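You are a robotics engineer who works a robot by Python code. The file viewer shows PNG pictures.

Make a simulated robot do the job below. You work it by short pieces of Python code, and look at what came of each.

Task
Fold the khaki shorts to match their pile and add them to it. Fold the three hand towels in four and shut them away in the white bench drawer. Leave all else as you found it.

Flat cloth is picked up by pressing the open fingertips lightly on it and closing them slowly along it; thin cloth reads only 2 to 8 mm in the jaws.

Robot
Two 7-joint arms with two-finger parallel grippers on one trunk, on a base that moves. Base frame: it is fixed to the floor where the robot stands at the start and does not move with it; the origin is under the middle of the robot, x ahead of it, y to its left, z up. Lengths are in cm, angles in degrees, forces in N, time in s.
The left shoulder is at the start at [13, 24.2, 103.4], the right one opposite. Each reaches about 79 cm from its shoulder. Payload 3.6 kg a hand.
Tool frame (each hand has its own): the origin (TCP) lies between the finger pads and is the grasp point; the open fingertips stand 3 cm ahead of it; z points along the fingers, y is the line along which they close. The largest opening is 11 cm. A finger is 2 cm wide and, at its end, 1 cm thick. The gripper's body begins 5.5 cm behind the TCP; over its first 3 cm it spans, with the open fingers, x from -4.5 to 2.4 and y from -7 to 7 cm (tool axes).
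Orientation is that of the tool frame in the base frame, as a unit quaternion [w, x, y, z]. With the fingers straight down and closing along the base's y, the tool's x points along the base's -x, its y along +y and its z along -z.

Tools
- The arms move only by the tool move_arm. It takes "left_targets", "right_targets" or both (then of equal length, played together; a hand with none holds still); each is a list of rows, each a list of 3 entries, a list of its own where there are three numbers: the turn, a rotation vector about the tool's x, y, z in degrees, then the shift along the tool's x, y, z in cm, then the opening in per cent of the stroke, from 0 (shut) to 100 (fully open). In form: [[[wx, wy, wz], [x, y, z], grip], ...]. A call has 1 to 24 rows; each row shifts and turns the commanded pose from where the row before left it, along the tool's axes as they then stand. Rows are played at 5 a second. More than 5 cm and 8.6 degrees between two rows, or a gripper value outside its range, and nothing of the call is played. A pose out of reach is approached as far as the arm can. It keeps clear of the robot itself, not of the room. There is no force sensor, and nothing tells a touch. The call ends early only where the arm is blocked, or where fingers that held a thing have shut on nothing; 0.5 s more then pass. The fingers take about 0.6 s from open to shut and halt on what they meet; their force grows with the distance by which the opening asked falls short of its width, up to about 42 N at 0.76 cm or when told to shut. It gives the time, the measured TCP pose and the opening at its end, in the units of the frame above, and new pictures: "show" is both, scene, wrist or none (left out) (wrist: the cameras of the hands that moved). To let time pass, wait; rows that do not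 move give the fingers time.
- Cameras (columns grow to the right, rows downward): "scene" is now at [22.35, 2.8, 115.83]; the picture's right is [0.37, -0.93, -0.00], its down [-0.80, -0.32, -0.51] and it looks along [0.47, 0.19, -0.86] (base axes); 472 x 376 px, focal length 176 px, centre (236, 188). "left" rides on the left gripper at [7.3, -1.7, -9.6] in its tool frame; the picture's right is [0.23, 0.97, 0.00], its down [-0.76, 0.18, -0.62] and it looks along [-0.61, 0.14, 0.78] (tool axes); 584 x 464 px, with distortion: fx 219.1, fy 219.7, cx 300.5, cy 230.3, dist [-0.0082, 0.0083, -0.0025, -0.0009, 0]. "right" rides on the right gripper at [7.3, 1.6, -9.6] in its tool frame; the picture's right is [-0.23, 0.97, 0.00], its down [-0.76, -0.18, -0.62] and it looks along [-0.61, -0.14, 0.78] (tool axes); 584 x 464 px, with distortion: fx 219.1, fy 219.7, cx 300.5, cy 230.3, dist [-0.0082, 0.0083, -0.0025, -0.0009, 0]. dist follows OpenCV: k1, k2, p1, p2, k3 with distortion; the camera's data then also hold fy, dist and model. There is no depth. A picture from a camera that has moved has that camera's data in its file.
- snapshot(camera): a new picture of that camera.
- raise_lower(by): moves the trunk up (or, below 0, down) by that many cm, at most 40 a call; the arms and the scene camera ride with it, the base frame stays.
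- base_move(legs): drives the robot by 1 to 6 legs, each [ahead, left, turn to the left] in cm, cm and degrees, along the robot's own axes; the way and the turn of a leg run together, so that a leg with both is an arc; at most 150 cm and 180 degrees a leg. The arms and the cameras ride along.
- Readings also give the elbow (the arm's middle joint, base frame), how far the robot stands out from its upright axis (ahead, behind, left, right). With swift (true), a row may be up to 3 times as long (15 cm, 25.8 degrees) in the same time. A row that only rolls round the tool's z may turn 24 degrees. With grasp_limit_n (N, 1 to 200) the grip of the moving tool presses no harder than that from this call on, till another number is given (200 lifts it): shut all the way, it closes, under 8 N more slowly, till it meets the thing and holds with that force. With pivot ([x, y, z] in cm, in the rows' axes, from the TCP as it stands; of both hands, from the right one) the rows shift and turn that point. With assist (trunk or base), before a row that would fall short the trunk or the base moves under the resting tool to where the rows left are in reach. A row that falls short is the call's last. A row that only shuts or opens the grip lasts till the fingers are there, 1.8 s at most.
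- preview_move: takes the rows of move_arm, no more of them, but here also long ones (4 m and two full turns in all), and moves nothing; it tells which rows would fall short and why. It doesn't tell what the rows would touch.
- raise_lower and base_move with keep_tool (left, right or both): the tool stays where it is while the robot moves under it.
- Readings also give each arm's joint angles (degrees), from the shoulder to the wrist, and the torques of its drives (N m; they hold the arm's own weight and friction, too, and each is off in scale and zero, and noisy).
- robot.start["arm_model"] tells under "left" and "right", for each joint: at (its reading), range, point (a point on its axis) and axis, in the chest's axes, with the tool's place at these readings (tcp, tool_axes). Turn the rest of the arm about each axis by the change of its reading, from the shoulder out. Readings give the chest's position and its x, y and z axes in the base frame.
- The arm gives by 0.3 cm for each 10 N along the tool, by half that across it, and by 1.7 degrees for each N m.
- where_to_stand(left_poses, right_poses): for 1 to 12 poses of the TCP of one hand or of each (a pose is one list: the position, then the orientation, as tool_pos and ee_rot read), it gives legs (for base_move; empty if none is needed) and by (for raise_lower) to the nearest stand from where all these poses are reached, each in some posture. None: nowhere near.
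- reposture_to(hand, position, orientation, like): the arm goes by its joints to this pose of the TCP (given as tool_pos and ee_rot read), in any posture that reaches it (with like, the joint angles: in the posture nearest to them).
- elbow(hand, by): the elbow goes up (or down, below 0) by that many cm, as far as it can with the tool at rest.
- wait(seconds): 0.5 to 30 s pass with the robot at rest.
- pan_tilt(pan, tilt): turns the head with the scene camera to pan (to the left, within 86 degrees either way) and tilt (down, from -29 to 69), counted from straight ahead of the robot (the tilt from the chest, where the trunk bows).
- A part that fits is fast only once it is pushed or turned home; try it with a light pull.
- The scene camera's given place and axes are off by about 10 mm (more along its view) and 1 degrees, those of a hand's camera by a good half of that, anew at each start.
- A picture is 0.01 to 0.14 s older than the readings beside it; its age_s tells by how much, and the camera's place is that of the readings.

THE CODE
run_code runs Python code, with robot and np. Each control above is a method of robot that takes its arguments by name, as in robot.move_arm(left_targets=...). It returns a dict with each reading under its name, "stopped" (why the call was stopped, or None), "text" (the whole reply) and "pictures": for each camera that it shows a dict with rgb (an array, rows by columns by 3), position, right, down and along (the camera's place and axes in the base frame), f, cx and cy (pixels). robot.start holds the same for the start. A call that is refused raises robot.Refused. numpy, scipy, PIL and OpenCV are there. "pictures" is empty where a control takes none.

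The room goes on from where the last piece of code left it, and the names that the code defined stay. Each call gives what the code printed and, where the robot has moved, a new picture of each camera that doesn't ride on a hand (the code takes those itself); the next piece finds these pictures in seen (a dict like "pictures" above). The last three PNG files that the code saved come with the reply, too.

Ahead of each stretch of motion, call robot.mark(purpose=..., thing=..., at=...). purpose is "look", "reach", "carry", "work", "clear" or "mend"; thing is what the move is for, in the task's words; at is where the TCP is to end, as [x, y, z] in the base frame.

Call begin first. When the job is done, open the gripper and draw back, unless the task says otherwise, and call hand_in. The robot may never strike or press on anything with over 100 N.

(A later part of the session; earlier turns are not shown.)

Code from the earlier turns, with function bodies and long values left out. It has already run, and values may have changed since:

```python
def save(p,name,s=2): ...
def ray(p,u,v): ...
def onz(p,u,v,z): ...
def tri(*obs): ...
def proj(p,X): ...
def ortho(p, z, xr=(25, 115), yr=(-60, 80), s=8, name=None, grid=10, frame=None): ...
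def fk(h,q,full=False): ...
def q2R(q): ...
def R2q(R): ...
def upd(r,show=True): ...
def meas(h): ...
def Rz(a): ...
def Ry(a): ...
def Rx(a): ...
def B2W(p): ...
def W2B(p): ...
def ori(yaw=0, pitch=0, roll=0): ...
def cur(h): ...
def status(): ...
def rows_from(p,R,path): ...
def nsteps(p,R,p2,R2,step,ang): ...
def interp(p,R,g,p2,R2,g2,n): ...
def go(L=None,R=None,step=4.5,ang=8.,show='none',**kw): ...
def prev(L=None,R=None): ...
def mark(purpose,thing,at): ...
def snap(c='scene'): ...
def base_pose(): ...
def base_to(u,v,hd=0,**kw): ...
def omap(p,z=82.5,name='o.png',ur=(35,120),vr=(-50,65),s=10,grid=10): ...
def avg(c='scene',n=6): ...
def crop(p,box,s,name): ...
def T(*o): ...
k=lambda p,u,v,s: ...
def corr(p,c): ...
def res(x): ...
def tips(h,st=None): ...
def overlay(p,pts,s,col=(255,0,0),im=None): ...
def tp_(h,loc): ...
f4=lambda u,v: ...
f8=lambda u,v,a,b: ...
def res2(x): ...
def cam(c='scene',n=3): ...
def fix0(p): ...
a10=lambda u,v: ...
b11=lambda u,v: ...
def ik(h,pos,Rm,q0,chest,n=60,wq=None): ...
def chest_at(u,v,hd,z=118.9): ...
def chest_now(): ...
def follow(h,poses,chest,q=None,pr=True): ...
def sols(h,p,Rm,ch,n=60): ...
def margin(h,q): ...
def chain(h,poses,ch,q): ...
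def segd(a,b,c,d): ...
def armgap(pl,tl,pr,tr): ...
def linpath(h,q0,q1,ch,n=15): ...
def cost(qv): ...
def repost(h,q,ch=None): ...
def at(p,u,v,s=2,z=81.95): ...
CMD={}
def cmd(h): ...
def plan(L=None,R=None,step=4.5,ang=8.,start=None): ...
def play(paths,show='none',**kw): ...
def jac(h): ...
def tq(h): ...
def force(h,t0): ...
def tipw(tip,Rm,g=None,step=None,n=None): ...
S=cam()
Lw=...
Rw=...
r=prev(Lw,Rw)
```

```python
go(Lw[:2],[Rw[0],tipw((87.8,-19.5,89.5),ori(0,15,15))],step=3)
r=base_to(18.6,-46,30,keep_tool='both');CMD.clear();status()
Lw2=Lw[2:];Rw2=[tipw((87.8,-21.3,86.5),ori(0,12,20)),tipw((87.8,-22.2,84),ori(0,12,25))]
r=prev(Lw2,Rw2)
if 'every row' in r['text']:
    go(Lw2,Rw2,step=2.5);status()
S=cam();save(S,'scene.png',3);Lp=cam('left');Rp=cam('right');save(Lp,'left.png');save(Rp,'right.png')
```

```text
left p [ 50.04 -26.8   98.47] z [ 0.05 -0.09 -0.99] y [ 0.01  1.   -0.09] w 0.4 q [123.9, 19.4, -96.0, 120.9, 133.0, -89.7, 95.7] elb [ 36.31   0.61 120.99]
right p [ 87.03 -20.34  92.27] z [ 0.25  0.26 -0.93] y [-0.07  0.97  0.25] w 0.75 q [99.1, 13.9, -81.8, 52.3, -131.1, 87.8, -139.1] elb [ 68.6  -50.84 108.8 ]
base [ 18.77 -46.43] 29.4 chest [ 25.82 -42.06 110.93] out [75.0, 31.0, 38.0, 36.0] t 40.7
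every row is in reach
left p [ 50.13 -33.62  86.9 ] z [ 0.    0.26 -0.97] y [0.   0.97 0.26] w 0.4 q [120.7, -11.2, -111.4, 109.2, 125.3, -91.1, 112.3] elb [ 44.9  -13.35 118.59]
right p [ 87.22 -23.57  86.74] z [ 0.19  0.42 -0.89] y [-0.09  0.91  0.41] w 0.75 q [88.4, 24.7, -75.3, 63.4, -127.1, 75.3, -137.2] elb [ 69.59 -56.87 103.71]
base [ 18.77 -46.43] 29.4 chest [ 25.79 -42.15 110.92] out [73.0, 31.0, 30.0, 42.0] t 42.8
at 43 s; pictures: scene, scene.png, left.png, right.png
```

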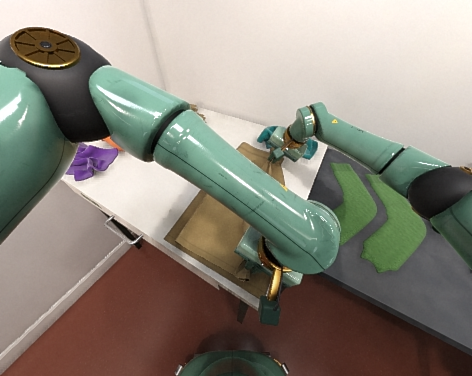

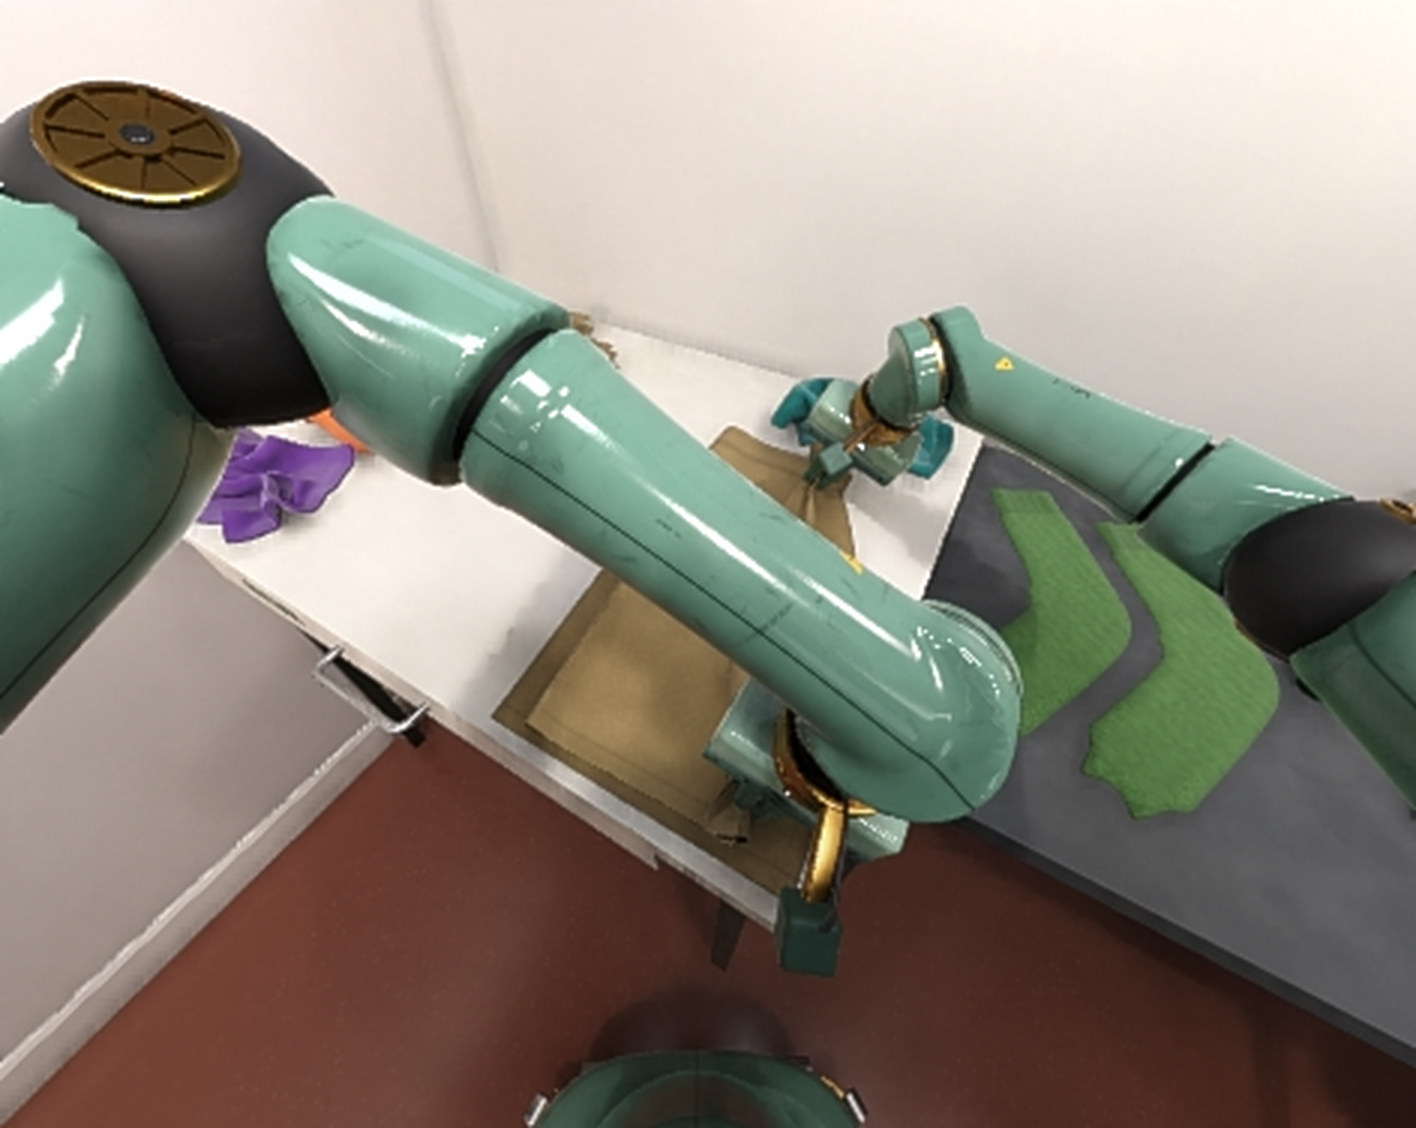

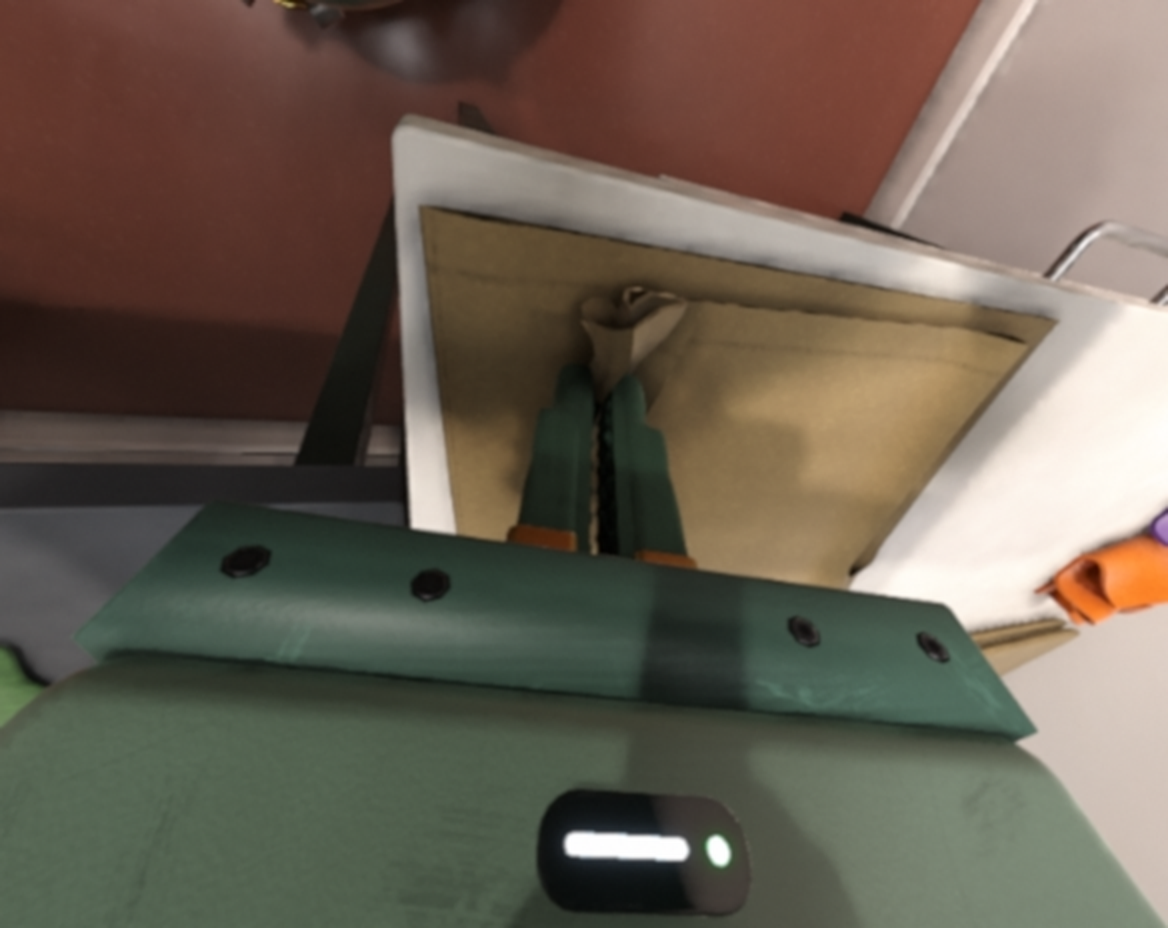

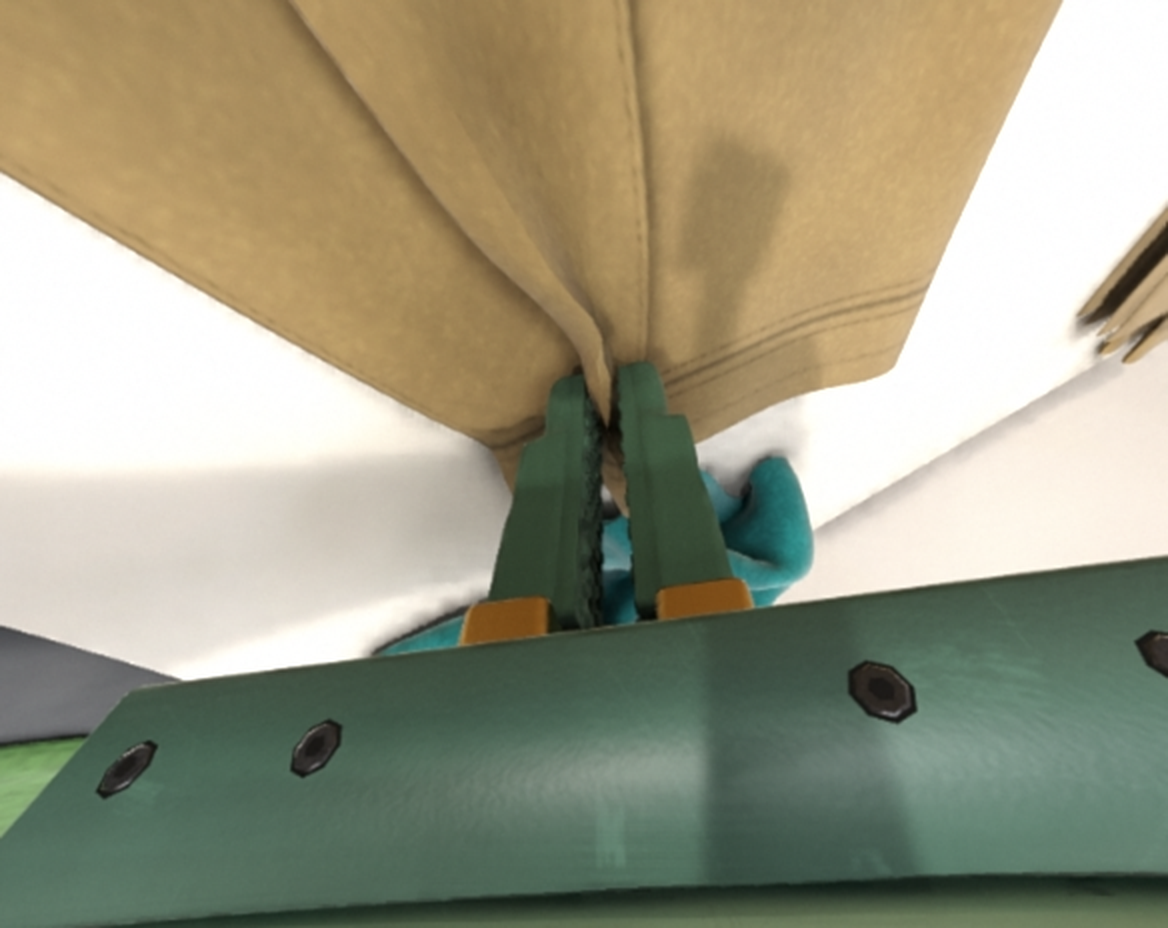

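```python
print('low hem',at(Lp,420,206),at(Lp,1058,321),'top inner',at(Lp,1027,343,z=82.6),'top hem',at(Lp,720,305,z=82.8))
print('fold waist',at(Rp,895,372,z=82.8),at(Rp,930,285,z=82.8),at(Rp,1060,5,z=82.8),'low waist',at(Rp,495,452))
mark('clear','khaki shorts',(50,-35,92))
go([tipw((49.6,-32.9,83.4),ori(0,0,15)),(None,None,45,None,3)],[tipw((87.8,-22.5,83.6),ori(0,12,25)),(None,None,45,None,3)])
go([tipw((49.6,-34.5,88),ori(0,0,10))],[tipw((87.8,-24.5,88),ori(0,12,15))],step=3)
S=cam();save(S,'scene.png',3);Lp=cam('left');Rp=cam('right');save(Lp,'left.png');save(Rp,'right.png')
```

```text
low hem [ 46.08 -38.08  81.95] [ 45.83 -10.42  81.95] top inner [ 46.81 -12.41  82.6 ] top hem [ 47.11 -28.9   82.8 ]
fold waist [95.37 -5.94 82.8 ] [90.49 -6.47 82.8 ] [82.35 -6.74 82.8 ] low waist [ 89.88 -25.82  81.95]
at 50 s; pictures: scene, scene.png, left.png, right.png
```

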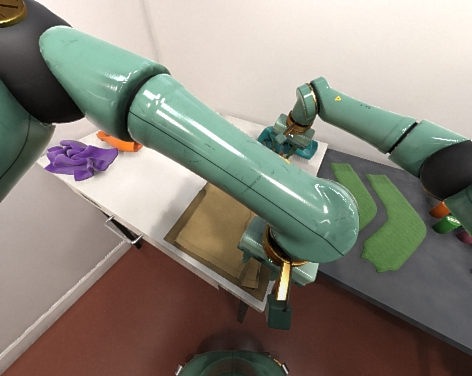

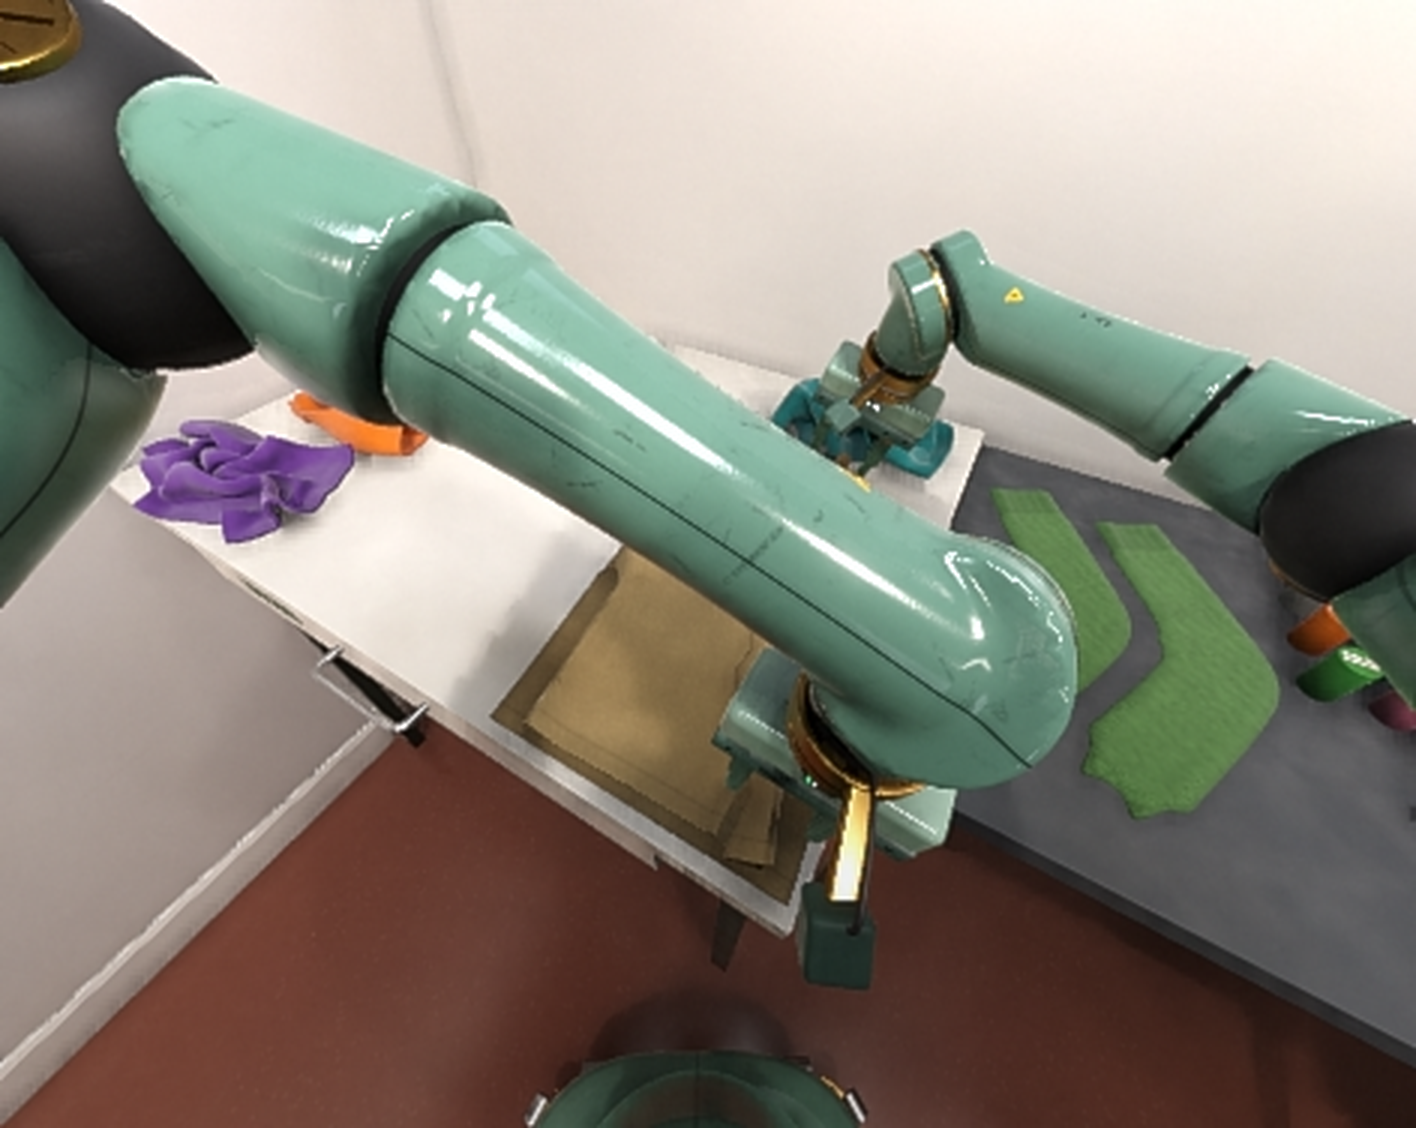

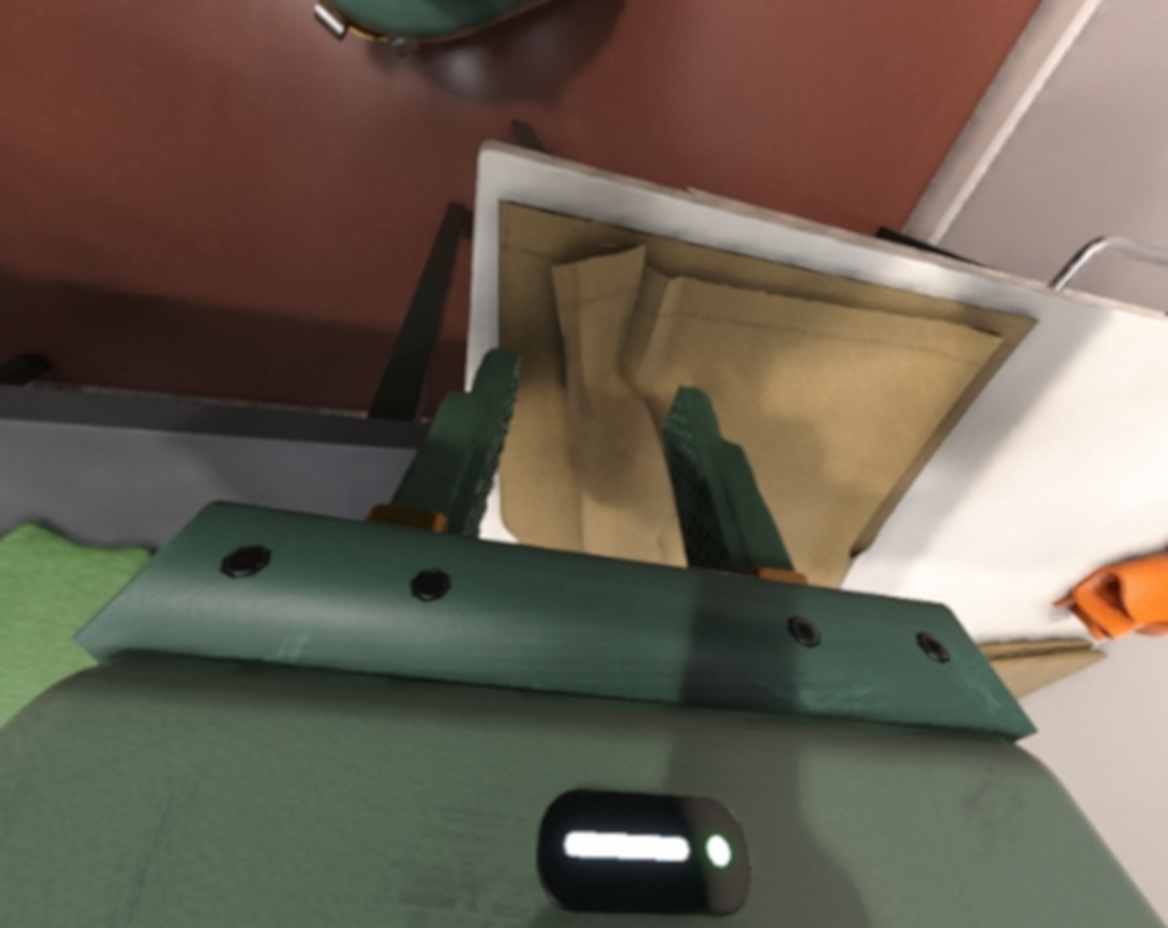

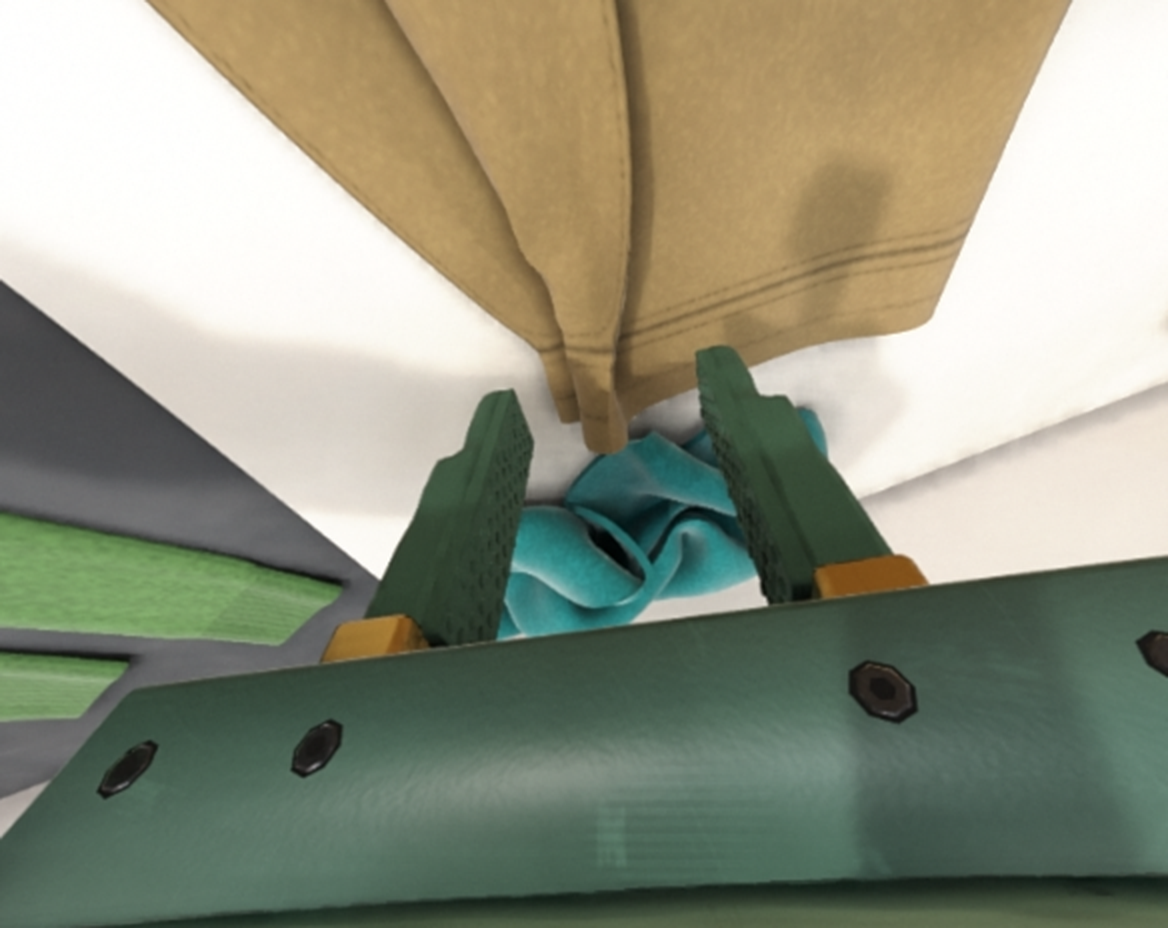

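```python
def rf(x_,y_,z_):
    p,h=base_pose();return np.array([p[0],p[1],0])+Rz(h)@np.array([x_,y_,z_])
def ro(yaw=0,pitch=0,roll=0): return Rz(base_pose()[1])@ori(yaw,pitch,roll)
mark('reach','khaki shorts',(68,-28,92))
Lw=[(rf(38,5,96),ro(-15),20),(rf(44,22,98),ro(0),0)];Rw=[(rf(60,-20,96),ro(-20,10),20),(rf(47,-28,98),ro(-20,0),0)]
r=prev(Lw,Rw)
if 'every row' in r['text']:
    go(Lw,Rw)
    r=base_to(17,-20,0);CMD.clear();status()
    S=cam();save(S,'scene.png',3);omap(S,82.5,ur=(40,105),vr=(-50,15),s=14,grid=5)
```

```text
every row is in reach
left p [67.37  1.12 97.98] z [-0.   -0.01 -1.  ] y [ 0.    1.   -0.01] w 0.0 q [131.0, 50.5, -110.6, 120.8, 136.3, -99.0, 96.0] elb [ 53.07  26.26 119.91]
right p [ 70.08 -48.87  97.88] z [ 0.01 -0.   -1.  ] y [0.34 0.94 0.  ] w 0.0 q [112.8, 61.1, -89.8, 114.7, -122.2, 118.1, -145.5] elb [ 50.93 -70.31 113.6 ]
base [ 23.28 -20.14] 0.2 chest [ 31.45 -20.38 110.97] out [52.0, 32.0, 53.0, 57.0] t 54.9
at 55 s; pictures: scene, scene.png, o.png
```

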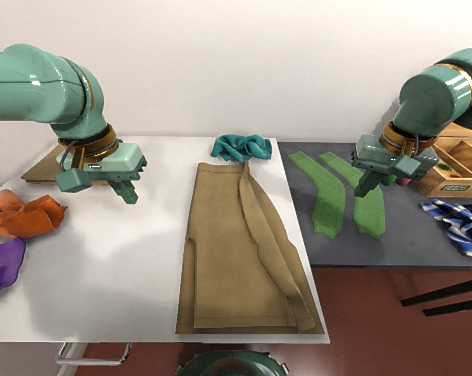

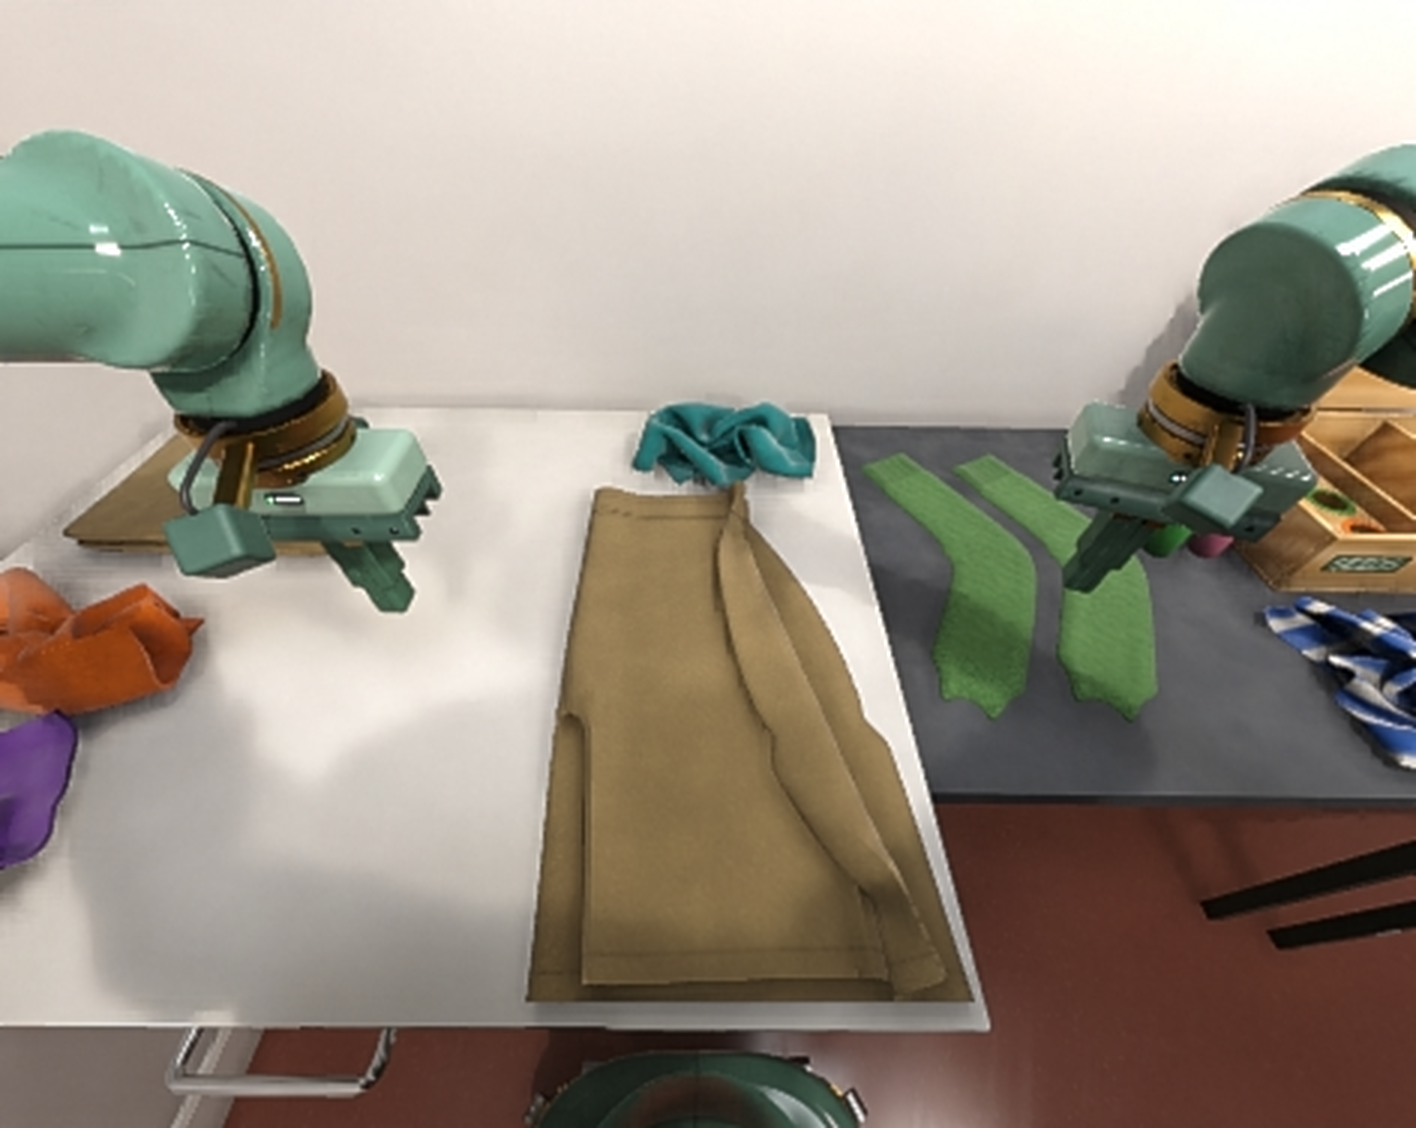

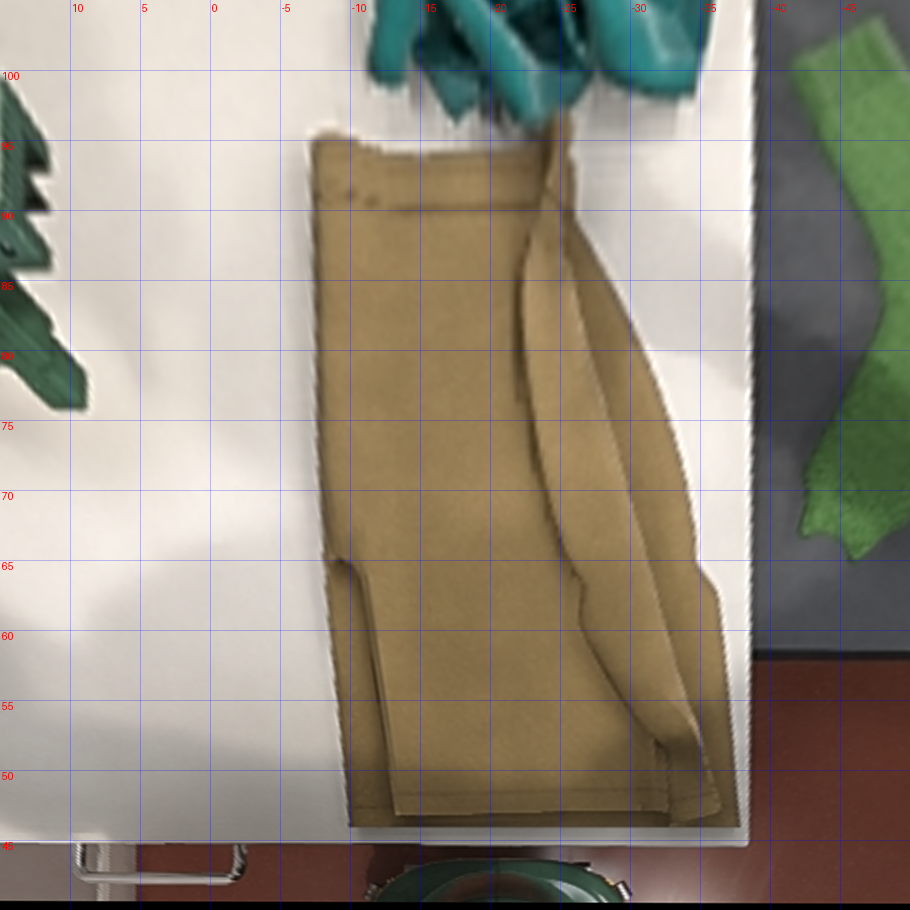

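```python
def base_to(u,v,hd=0,**kw):
    p,h=base_pose(); th=hd-h; d=Rz(-h-th/2)@np.array([u-p[0],v-p[1],0])/np.sinc(np.radians(th)/2/np.pi)
    CMD.clear();return upd(robot.base_move(legs=[[float(d[0]),float(d[1]),float(th)]],**kw))
print('top inner',T(k(Lp,1003,338,2),k(S,583,983,3)),'low inner',T(k(Lp,1038,320,2),k(S,527,1000,3)))
print('low outer',T(k(Lp,499,200,2),k(S,973,1000,3)),'flap c',T(k(Lp,552,267,2),k(S,946,981,3)))
mark('work','khaki shorts',(67,-38,86))
Rw=[tipw((67,-24,90),ori(-90,15),100),tipw((67,-19.5,84),ori(-90,20),100)]
r=prev(None,Rw+[tipw((67,-39,83),ori(-90,20),100)])
if 'every row' in r['text']:
    go(None,Rw);status();Rp=cam('right');save(Rp,'right.png')
    print('notch',Rp['position'])
```

```text
top inner (array([ 46.72, -13.41,  83.18]), [0.08, 0.08]) low inner (array([45.94, -9.75, 81.56]), [0.12, 0.12])
low outer (array([ 45.94, -38.01,  81.88]), [0.11, 0.11]) flap c (array([ 47.01, -35.98,  83.76]), [0.17, 0.17])
every row is in reach
left p [67.39  1.2  97.95] z [-0.   -0.01 -1.  ] y [ 0.    1.   -0.01] w 0.0 q [131.1, 50.5, -110.6, 120.8, 136.4, -99.0, 96.0] elb [ 53.07  26.26 119.91]
right p [ 67.06 -18.5   86.79] z [-0.   -0.34 -0.94] y [ 1.  0. -0.] w 11.0 q [100.1, -1.6, -97.3, 88.5, -138.7, 128.8, -45.5] elb [ 64.52 -40.52 108.51]
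base [ 23.28 -20.13] 0.2 chest [ 31.49 -20.31 110.93] out [51.0, 32.0, 54.0, 30.0] t 57.9
notch [68.92  0.57 92.02]
at 58 s; pictures: scene, right.png
```

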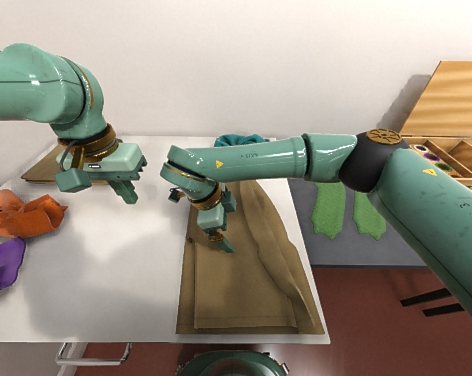

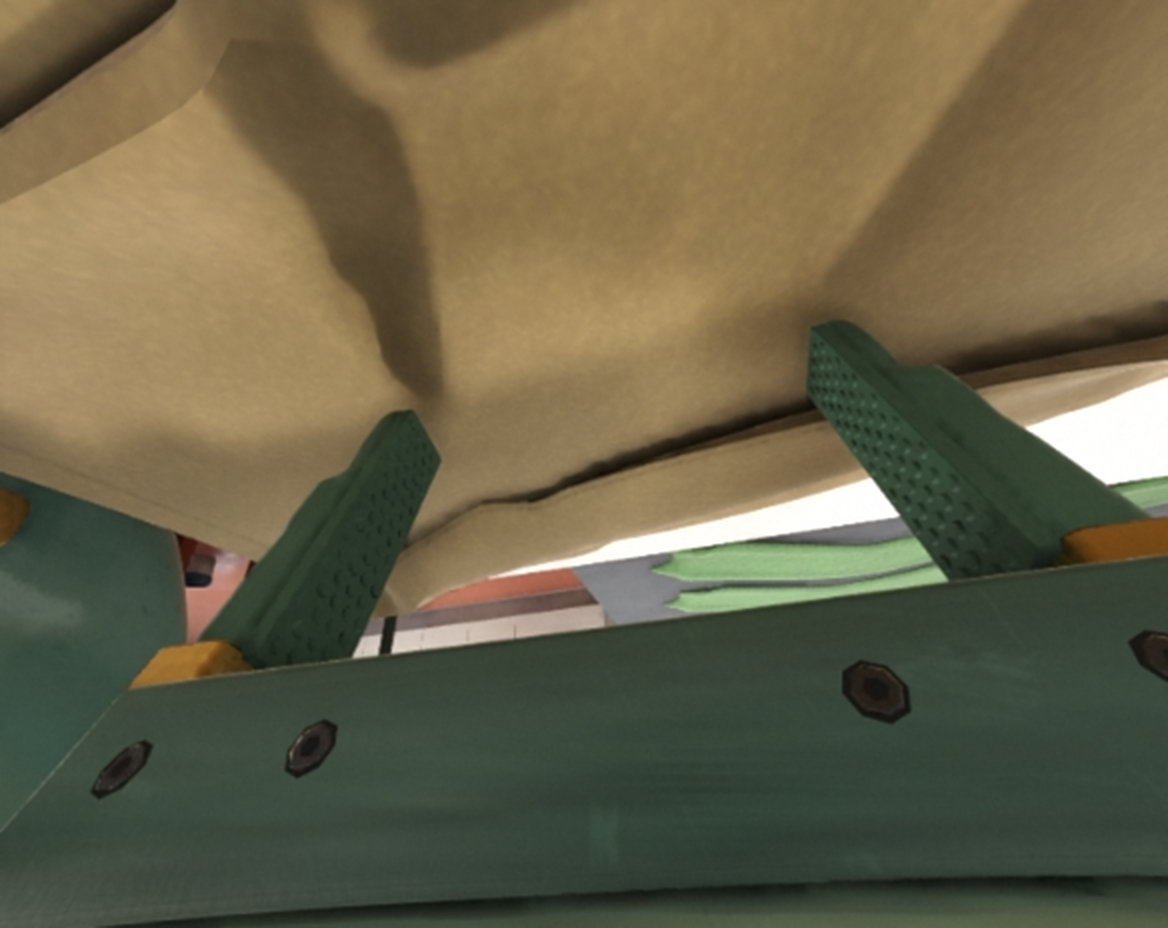

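```python
print('notch',T(k(Rp,530,501,2),k(S,772,732,3)),T(k(Rp,480,503,2),k(S,774,765,3)))
go(None,[tipw((67,-21.5,83.2),ori(-90,20),100),tipw((67,-30,83.15),ori(-90,20),100,2)],step=2)
S=cam();save(S,'s1.png',3)
go(None,[tipw((67,-38.5,83.0),ori(-90,20),100,2),tipw((67,-41,88),ori(-90,15),100,3)],step=2)
S=cam();save(S,'scene.png',3);omap(S,83,ur=(40,105),vr=(-50,15),s=14,grid=5)
```

```text
notch (array([ 62.71, -26.23,  83.47]), [0.4, 0.4]) (array([ 60.26, -26.27,  83.06]), [0.29, 0.29])
at 62 s; pictures: scene, s1.png, scene.png, o.png
```

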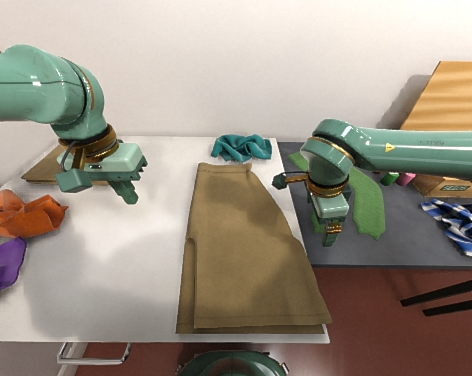

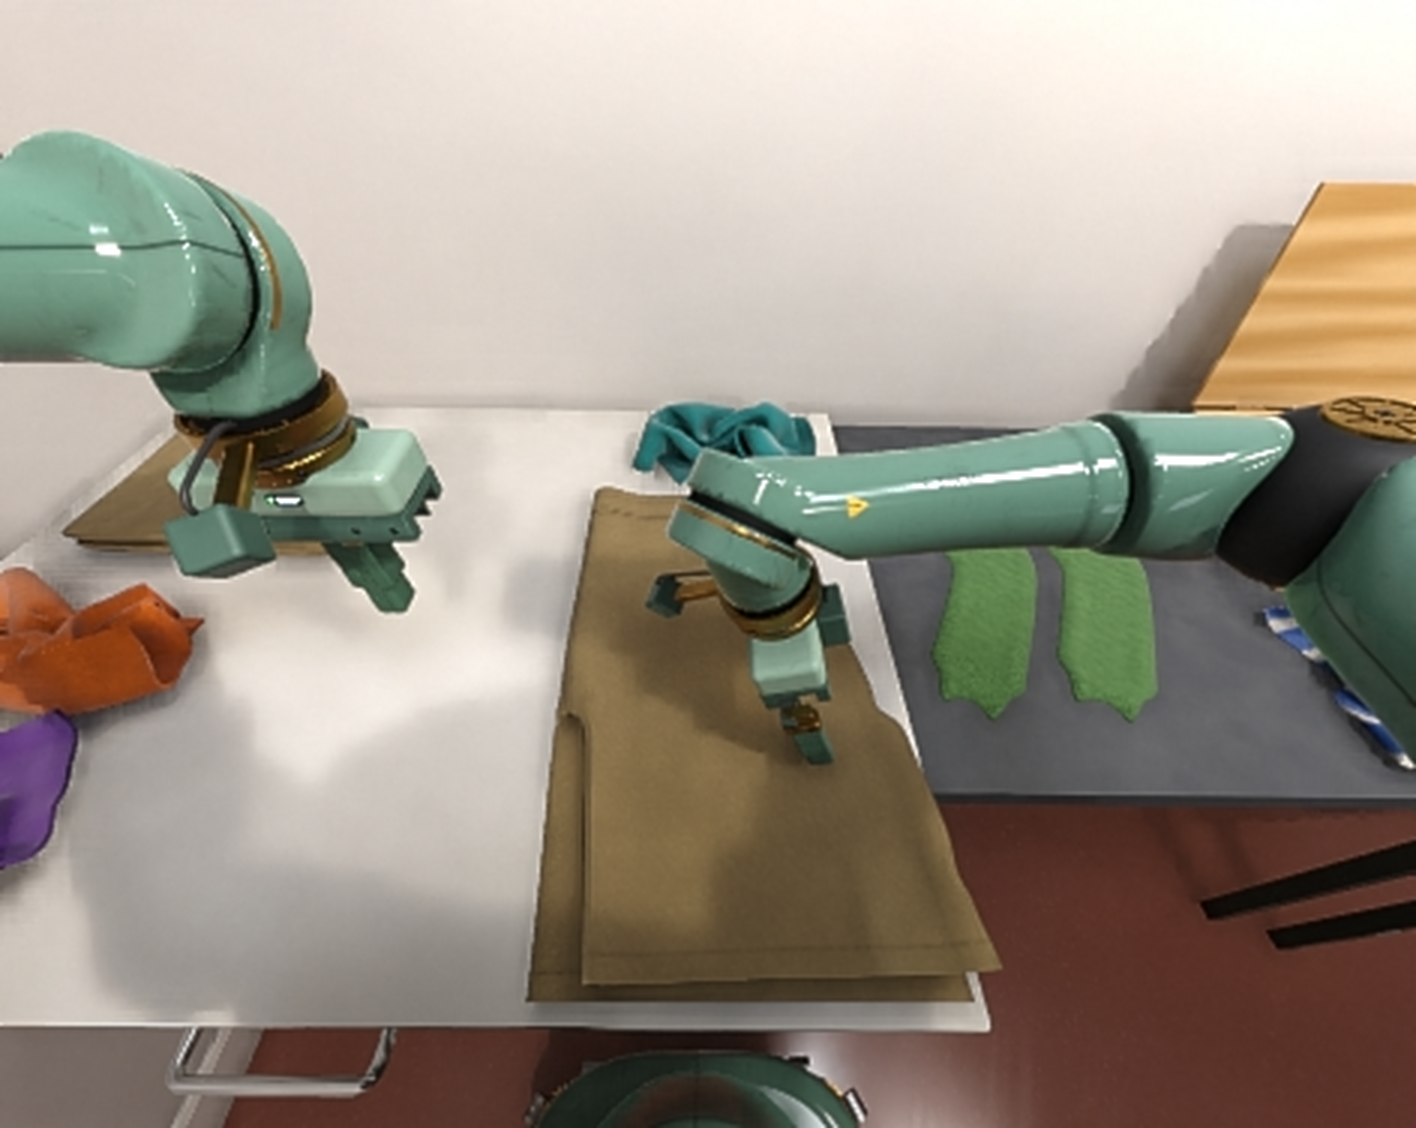

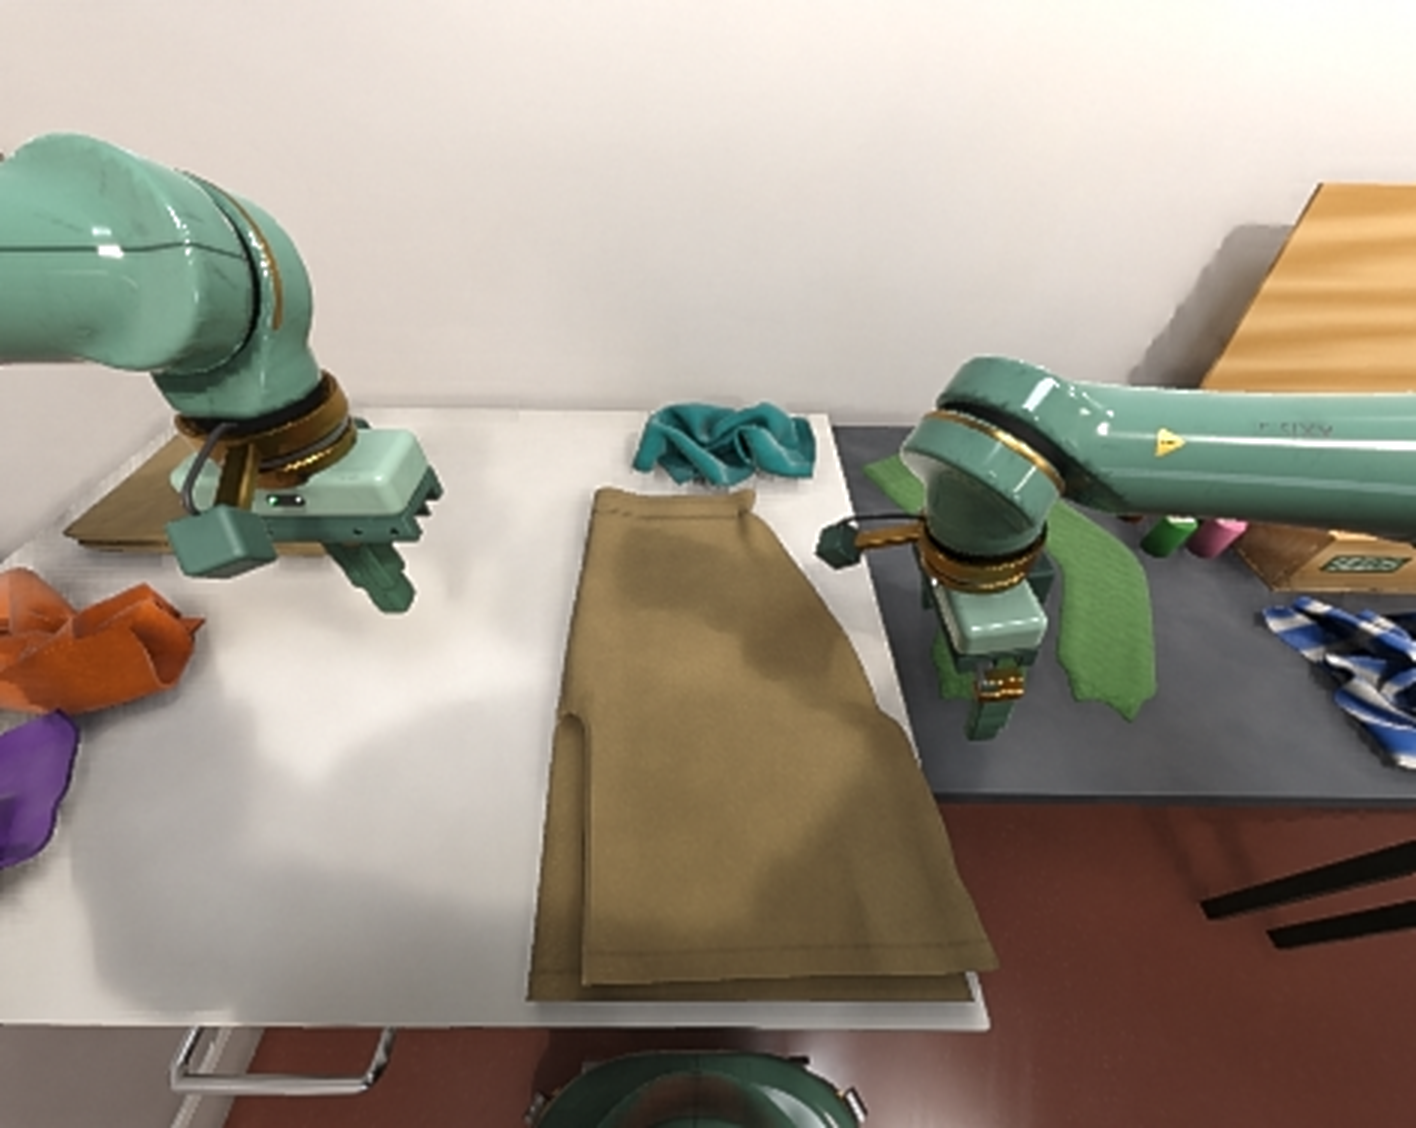

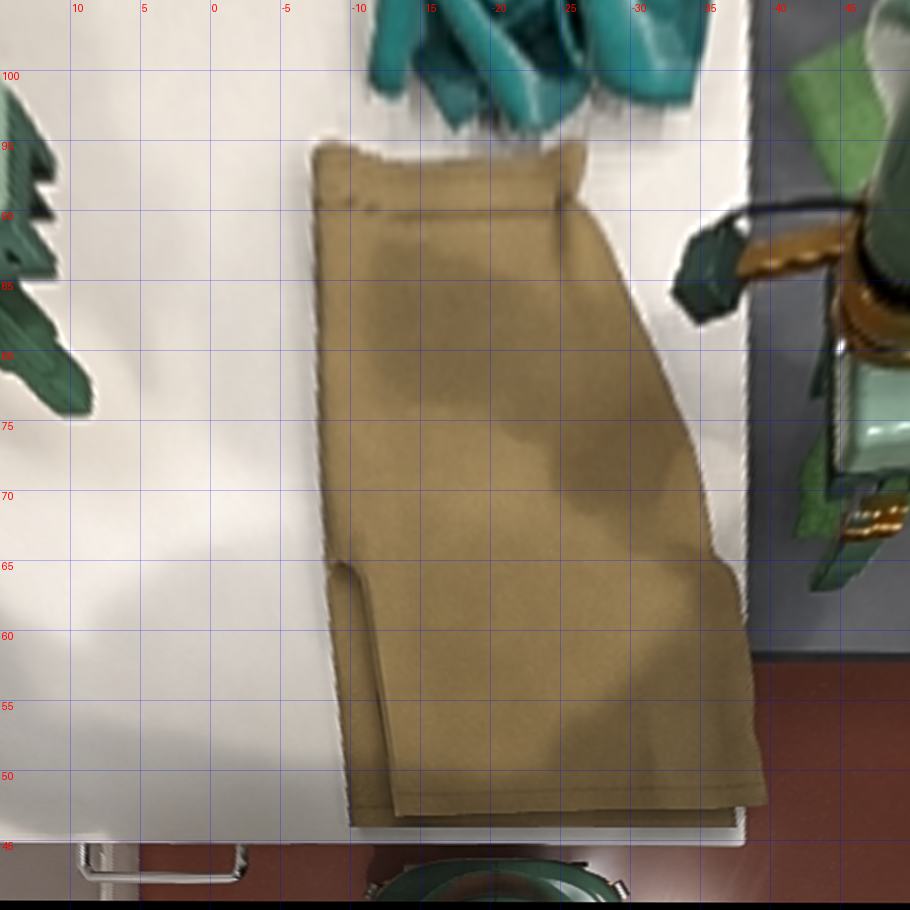

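```python
def axo(zdir,xdir):
    z=np.array(zdir,float);z/=np.linalg.norm(z);x_=np.array(xdir,float);x_=x_-z*(x_@z);x_/=np.linalg.norm(x_);return np.c_[x_,np.cross(z,x_),z]
def oL(tilt=0,inw=10,yaw=0): return Rz(yaw)@Ry(-tilt)@ori(90,-inw)
def oR(tilt=0,inw=10,yaw=0): return Rz(yaw)@Ry(-tilt)@ori(-90,-inw)
Lw=[tipw((67.7,-12,86),oL(0,10),55),tipw((67.7,-12,82.4),oL(0,10)),tipw((72,-12,110),oL(30,10))]
Rw=[tipw((67.7,-32,86),oR(0,14),55),tipw((67.7,-32,82.4),oR(0,14)),tipw((72,-32,110),oR(30,14))]
r=prev(Lw,Rw)
for st_ in [(23,5,15,111),(23,8,13,111)]:
    ch=chest_at(*st_);print(st_)
    follow('left',[tipw((106,44,107),oL(80,-2))[:2],tipw((97,44,97),oL(60,0))[:2],tipw((87,44,86.5),oL(30,0))[:2]],ch,[100,30,-100,70,130,-90,20])
    follow('right',[tipw((106,24,107),oR(80,28))[:2],tipw((97,24,97),oR(60,26))[:2],tipw((87,24,86.5),oR(30,22))[:2]],ch,[100,10,-97,70,-138,110,-45])
```

```text
left hand would fall short: row 3 (row 3: joint 1, 7 at its end (1 is at the shoulder); short by 4.5 cm and 5.0 degrees; another posture of the arm reaches the last pose; with assist the robot looks for a place from which the rows are in reach)
(23, 5, 15, 111)
left [103.05  43.9  107.52] err 0.0 [ 117.    6. -145.   34.  149.    5.   82.] elb [ 56.  41. 116.] sh-wr 59.1
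left [94.4 44.  98.5] err 2.3 [ 125.   21. -145.   64.  162.    1.   64.] elb [ 52.  47. 119.] sh-wr 54.0
left [85.5 44.  89.1] err 0.0 [ 126.   22. -145.   74.  122.  -33.  124.] elb [ 51.  48. 120.] sh-wr 51.4
right [103.39  22.59 107.46] err 0.6 [ 123.    0. -137.   53. -162.   28.   25.] elb [ 68.  -6. 119.] sh-wr 56.4
right [94.66 22.68 98.35] err 0.0 [ 127.    3. -138.   76. -151.   37.   26.] elb [ 67.  -8. 121.] sh-wr 50.8
right [85.61 22.88 88.91] err 0.0 [ 127.   -1. -139.   81. -103.   30.    5.] elb [ 67.  -6. 121.] sh-wr 49.6
(23, 8, 13, 111)
left [103.05  43.9  107.52] err 0.7 [ 120.    9. -145.   44.  162.   11.   65.] elb [ 56.  44. 117.] sh-wr 57.9
left [94.4 44.  98.5] err 3.2 [ 126.   23. -145.   70.  162.    6.   61.] elb [ 52.  50. 120.] sh-wr 52.5
left [85.5 44.  89.1] err 0.0 [ 128.   23. -144.   80.  113.  -34.  136.] elb [ 52.  51. 120.] sh-wr 49.8
right [103.39  22.59 107.46] err 1.9 [ 115.    9. -113.   56. -162.   32.   -2.] elb [ 69.  -9. 116.] sh-wr 55.8
right [94.66 22.68 98.35] err 0.0 [ 115.   14. -115.   79. -157.   47.    1.] elb [ 69. -11. 116.] sh-wr 50.0
right [85.61 22.88 88.91] err 0.0 [ 113.   12. -116.   84. -125.   51.  -10.] elb [ 69. -10. 114.] sh-wr 48.6
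at 62 s; pictures: scene
```

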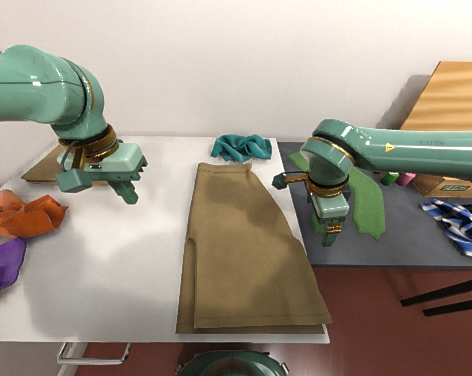

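```python
def oo(tilt=0,lean=0,yaw=0): return Rz(yaw)@Ry(-tilt)@ori(-90,-lean)
Lw=[tipw((67.7,-12,86),oo(0,0),55),tipw((67.7,-12,82.4),oo(0,0)),tipw((76,-12,111),oo(35,0))]
Rw=[tipw((67.7,-32,86),oo(0,10),55),tipw((67.7,-32,82.4),oo(0,10)),tipw((76,-32,111),oo(35,10))]
r=prev(Lw,Rw)
for st_ in [(23,7,10,111),(23,10,8,111)]:
    ch=chest_at(*st_);print(st_)
    follow('left',[tipw((106,44.5,107),oo(68,14))[:2],tipw((97,44.5,97),oo(52,14))[:2],tipw((87,44.5,86.5),oo(30,14))[:2]],ch,[100,30,-100,70,130,-90,20])
    follow('right',[tipw((106,24.5,107),oo(68,22))[:2],tipw((97,24.5,97),oo(52,20))[:2],tipw((87,24.5,86.5),oo(30,18))[:2]],ch,[100,10,-97,70,-138,110,-45])
```

```text
every row is in reach
(23, 7, 10, 111)
left [103.3   43.77 108.09] err 0.0 [111.  17. -99.  43.  59. -43. -27.] elb [ 58.  44. 114.] sh-wr 57.9
left [94.71 43.77 98.79] err 0.0 [ 109.   32. -101.   73.   66.  -62.  -17.] elb [ 54.  51. 113.] sh-wr 51.8
left [85.54 43.77 89.02] err 0.0 [ 107.   37. -105.   85.   83.  -76.  -17.] elb [ 52.  54. 111.] sh-wr 48.3
right [103.42  23.38 108.04] err 0.0 [ 104.   -6.  -77.   35. -155.   44.  -48.] elb [ 66.  -4. 111.] sh-wr 59.0
right [94.78 23.47 98.74] err 0.0 [  98.    4.  -82.   64. -159.   67.  -37.] elb [ 68.  -9. 108.] sh-wr 54.0
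right [85.57 23.57 88.97] err 0.0 [  91.    5.  -83.   74. -151.   80.  -36.] elb [ 67. -10. 104.] sh-wr 51.5
(23, 10, 8, 111)
left [103.3   43.77 108.09] err 0.0 [ 112.   20. -100.   50.   56.  -48.  -18.] elb [ 58.  47. 115.] sh-wr 56.8
left [94.71 43.77 98.79] err 0.0 [ 111.   32. -103.   77.   66.  -66.  -11.] elb [ 55.  53. 113.] sh-wr 50.6
left [85.54 43.77 89.02] err 0.0 [ 108.   38. -107.   88.   83.  -79.  -11.] elb [ 54.  56. 112.] sh-wr 47.1
right [103.42  23.38 108.04] err 0.0 [ 103.   -3.  -77.   40. -154.   45.  -48.] elb [ 67.  -4. 111.] sh-wr 58.4
right [94.78 23.47 98.74] err 0.0 [  98.    6.  -82.   67. -158.   67.  -38.] elb [ 67.  -9. 108.] sh-wr 53.2
right [85.57 23.57 88.97] err 0.0 [  91.    8.  -83.   77. -150.   80.  -36.] elb [ 67. -10. 104.] sh-wr 50.6
at 62 s; pictures: scene
```

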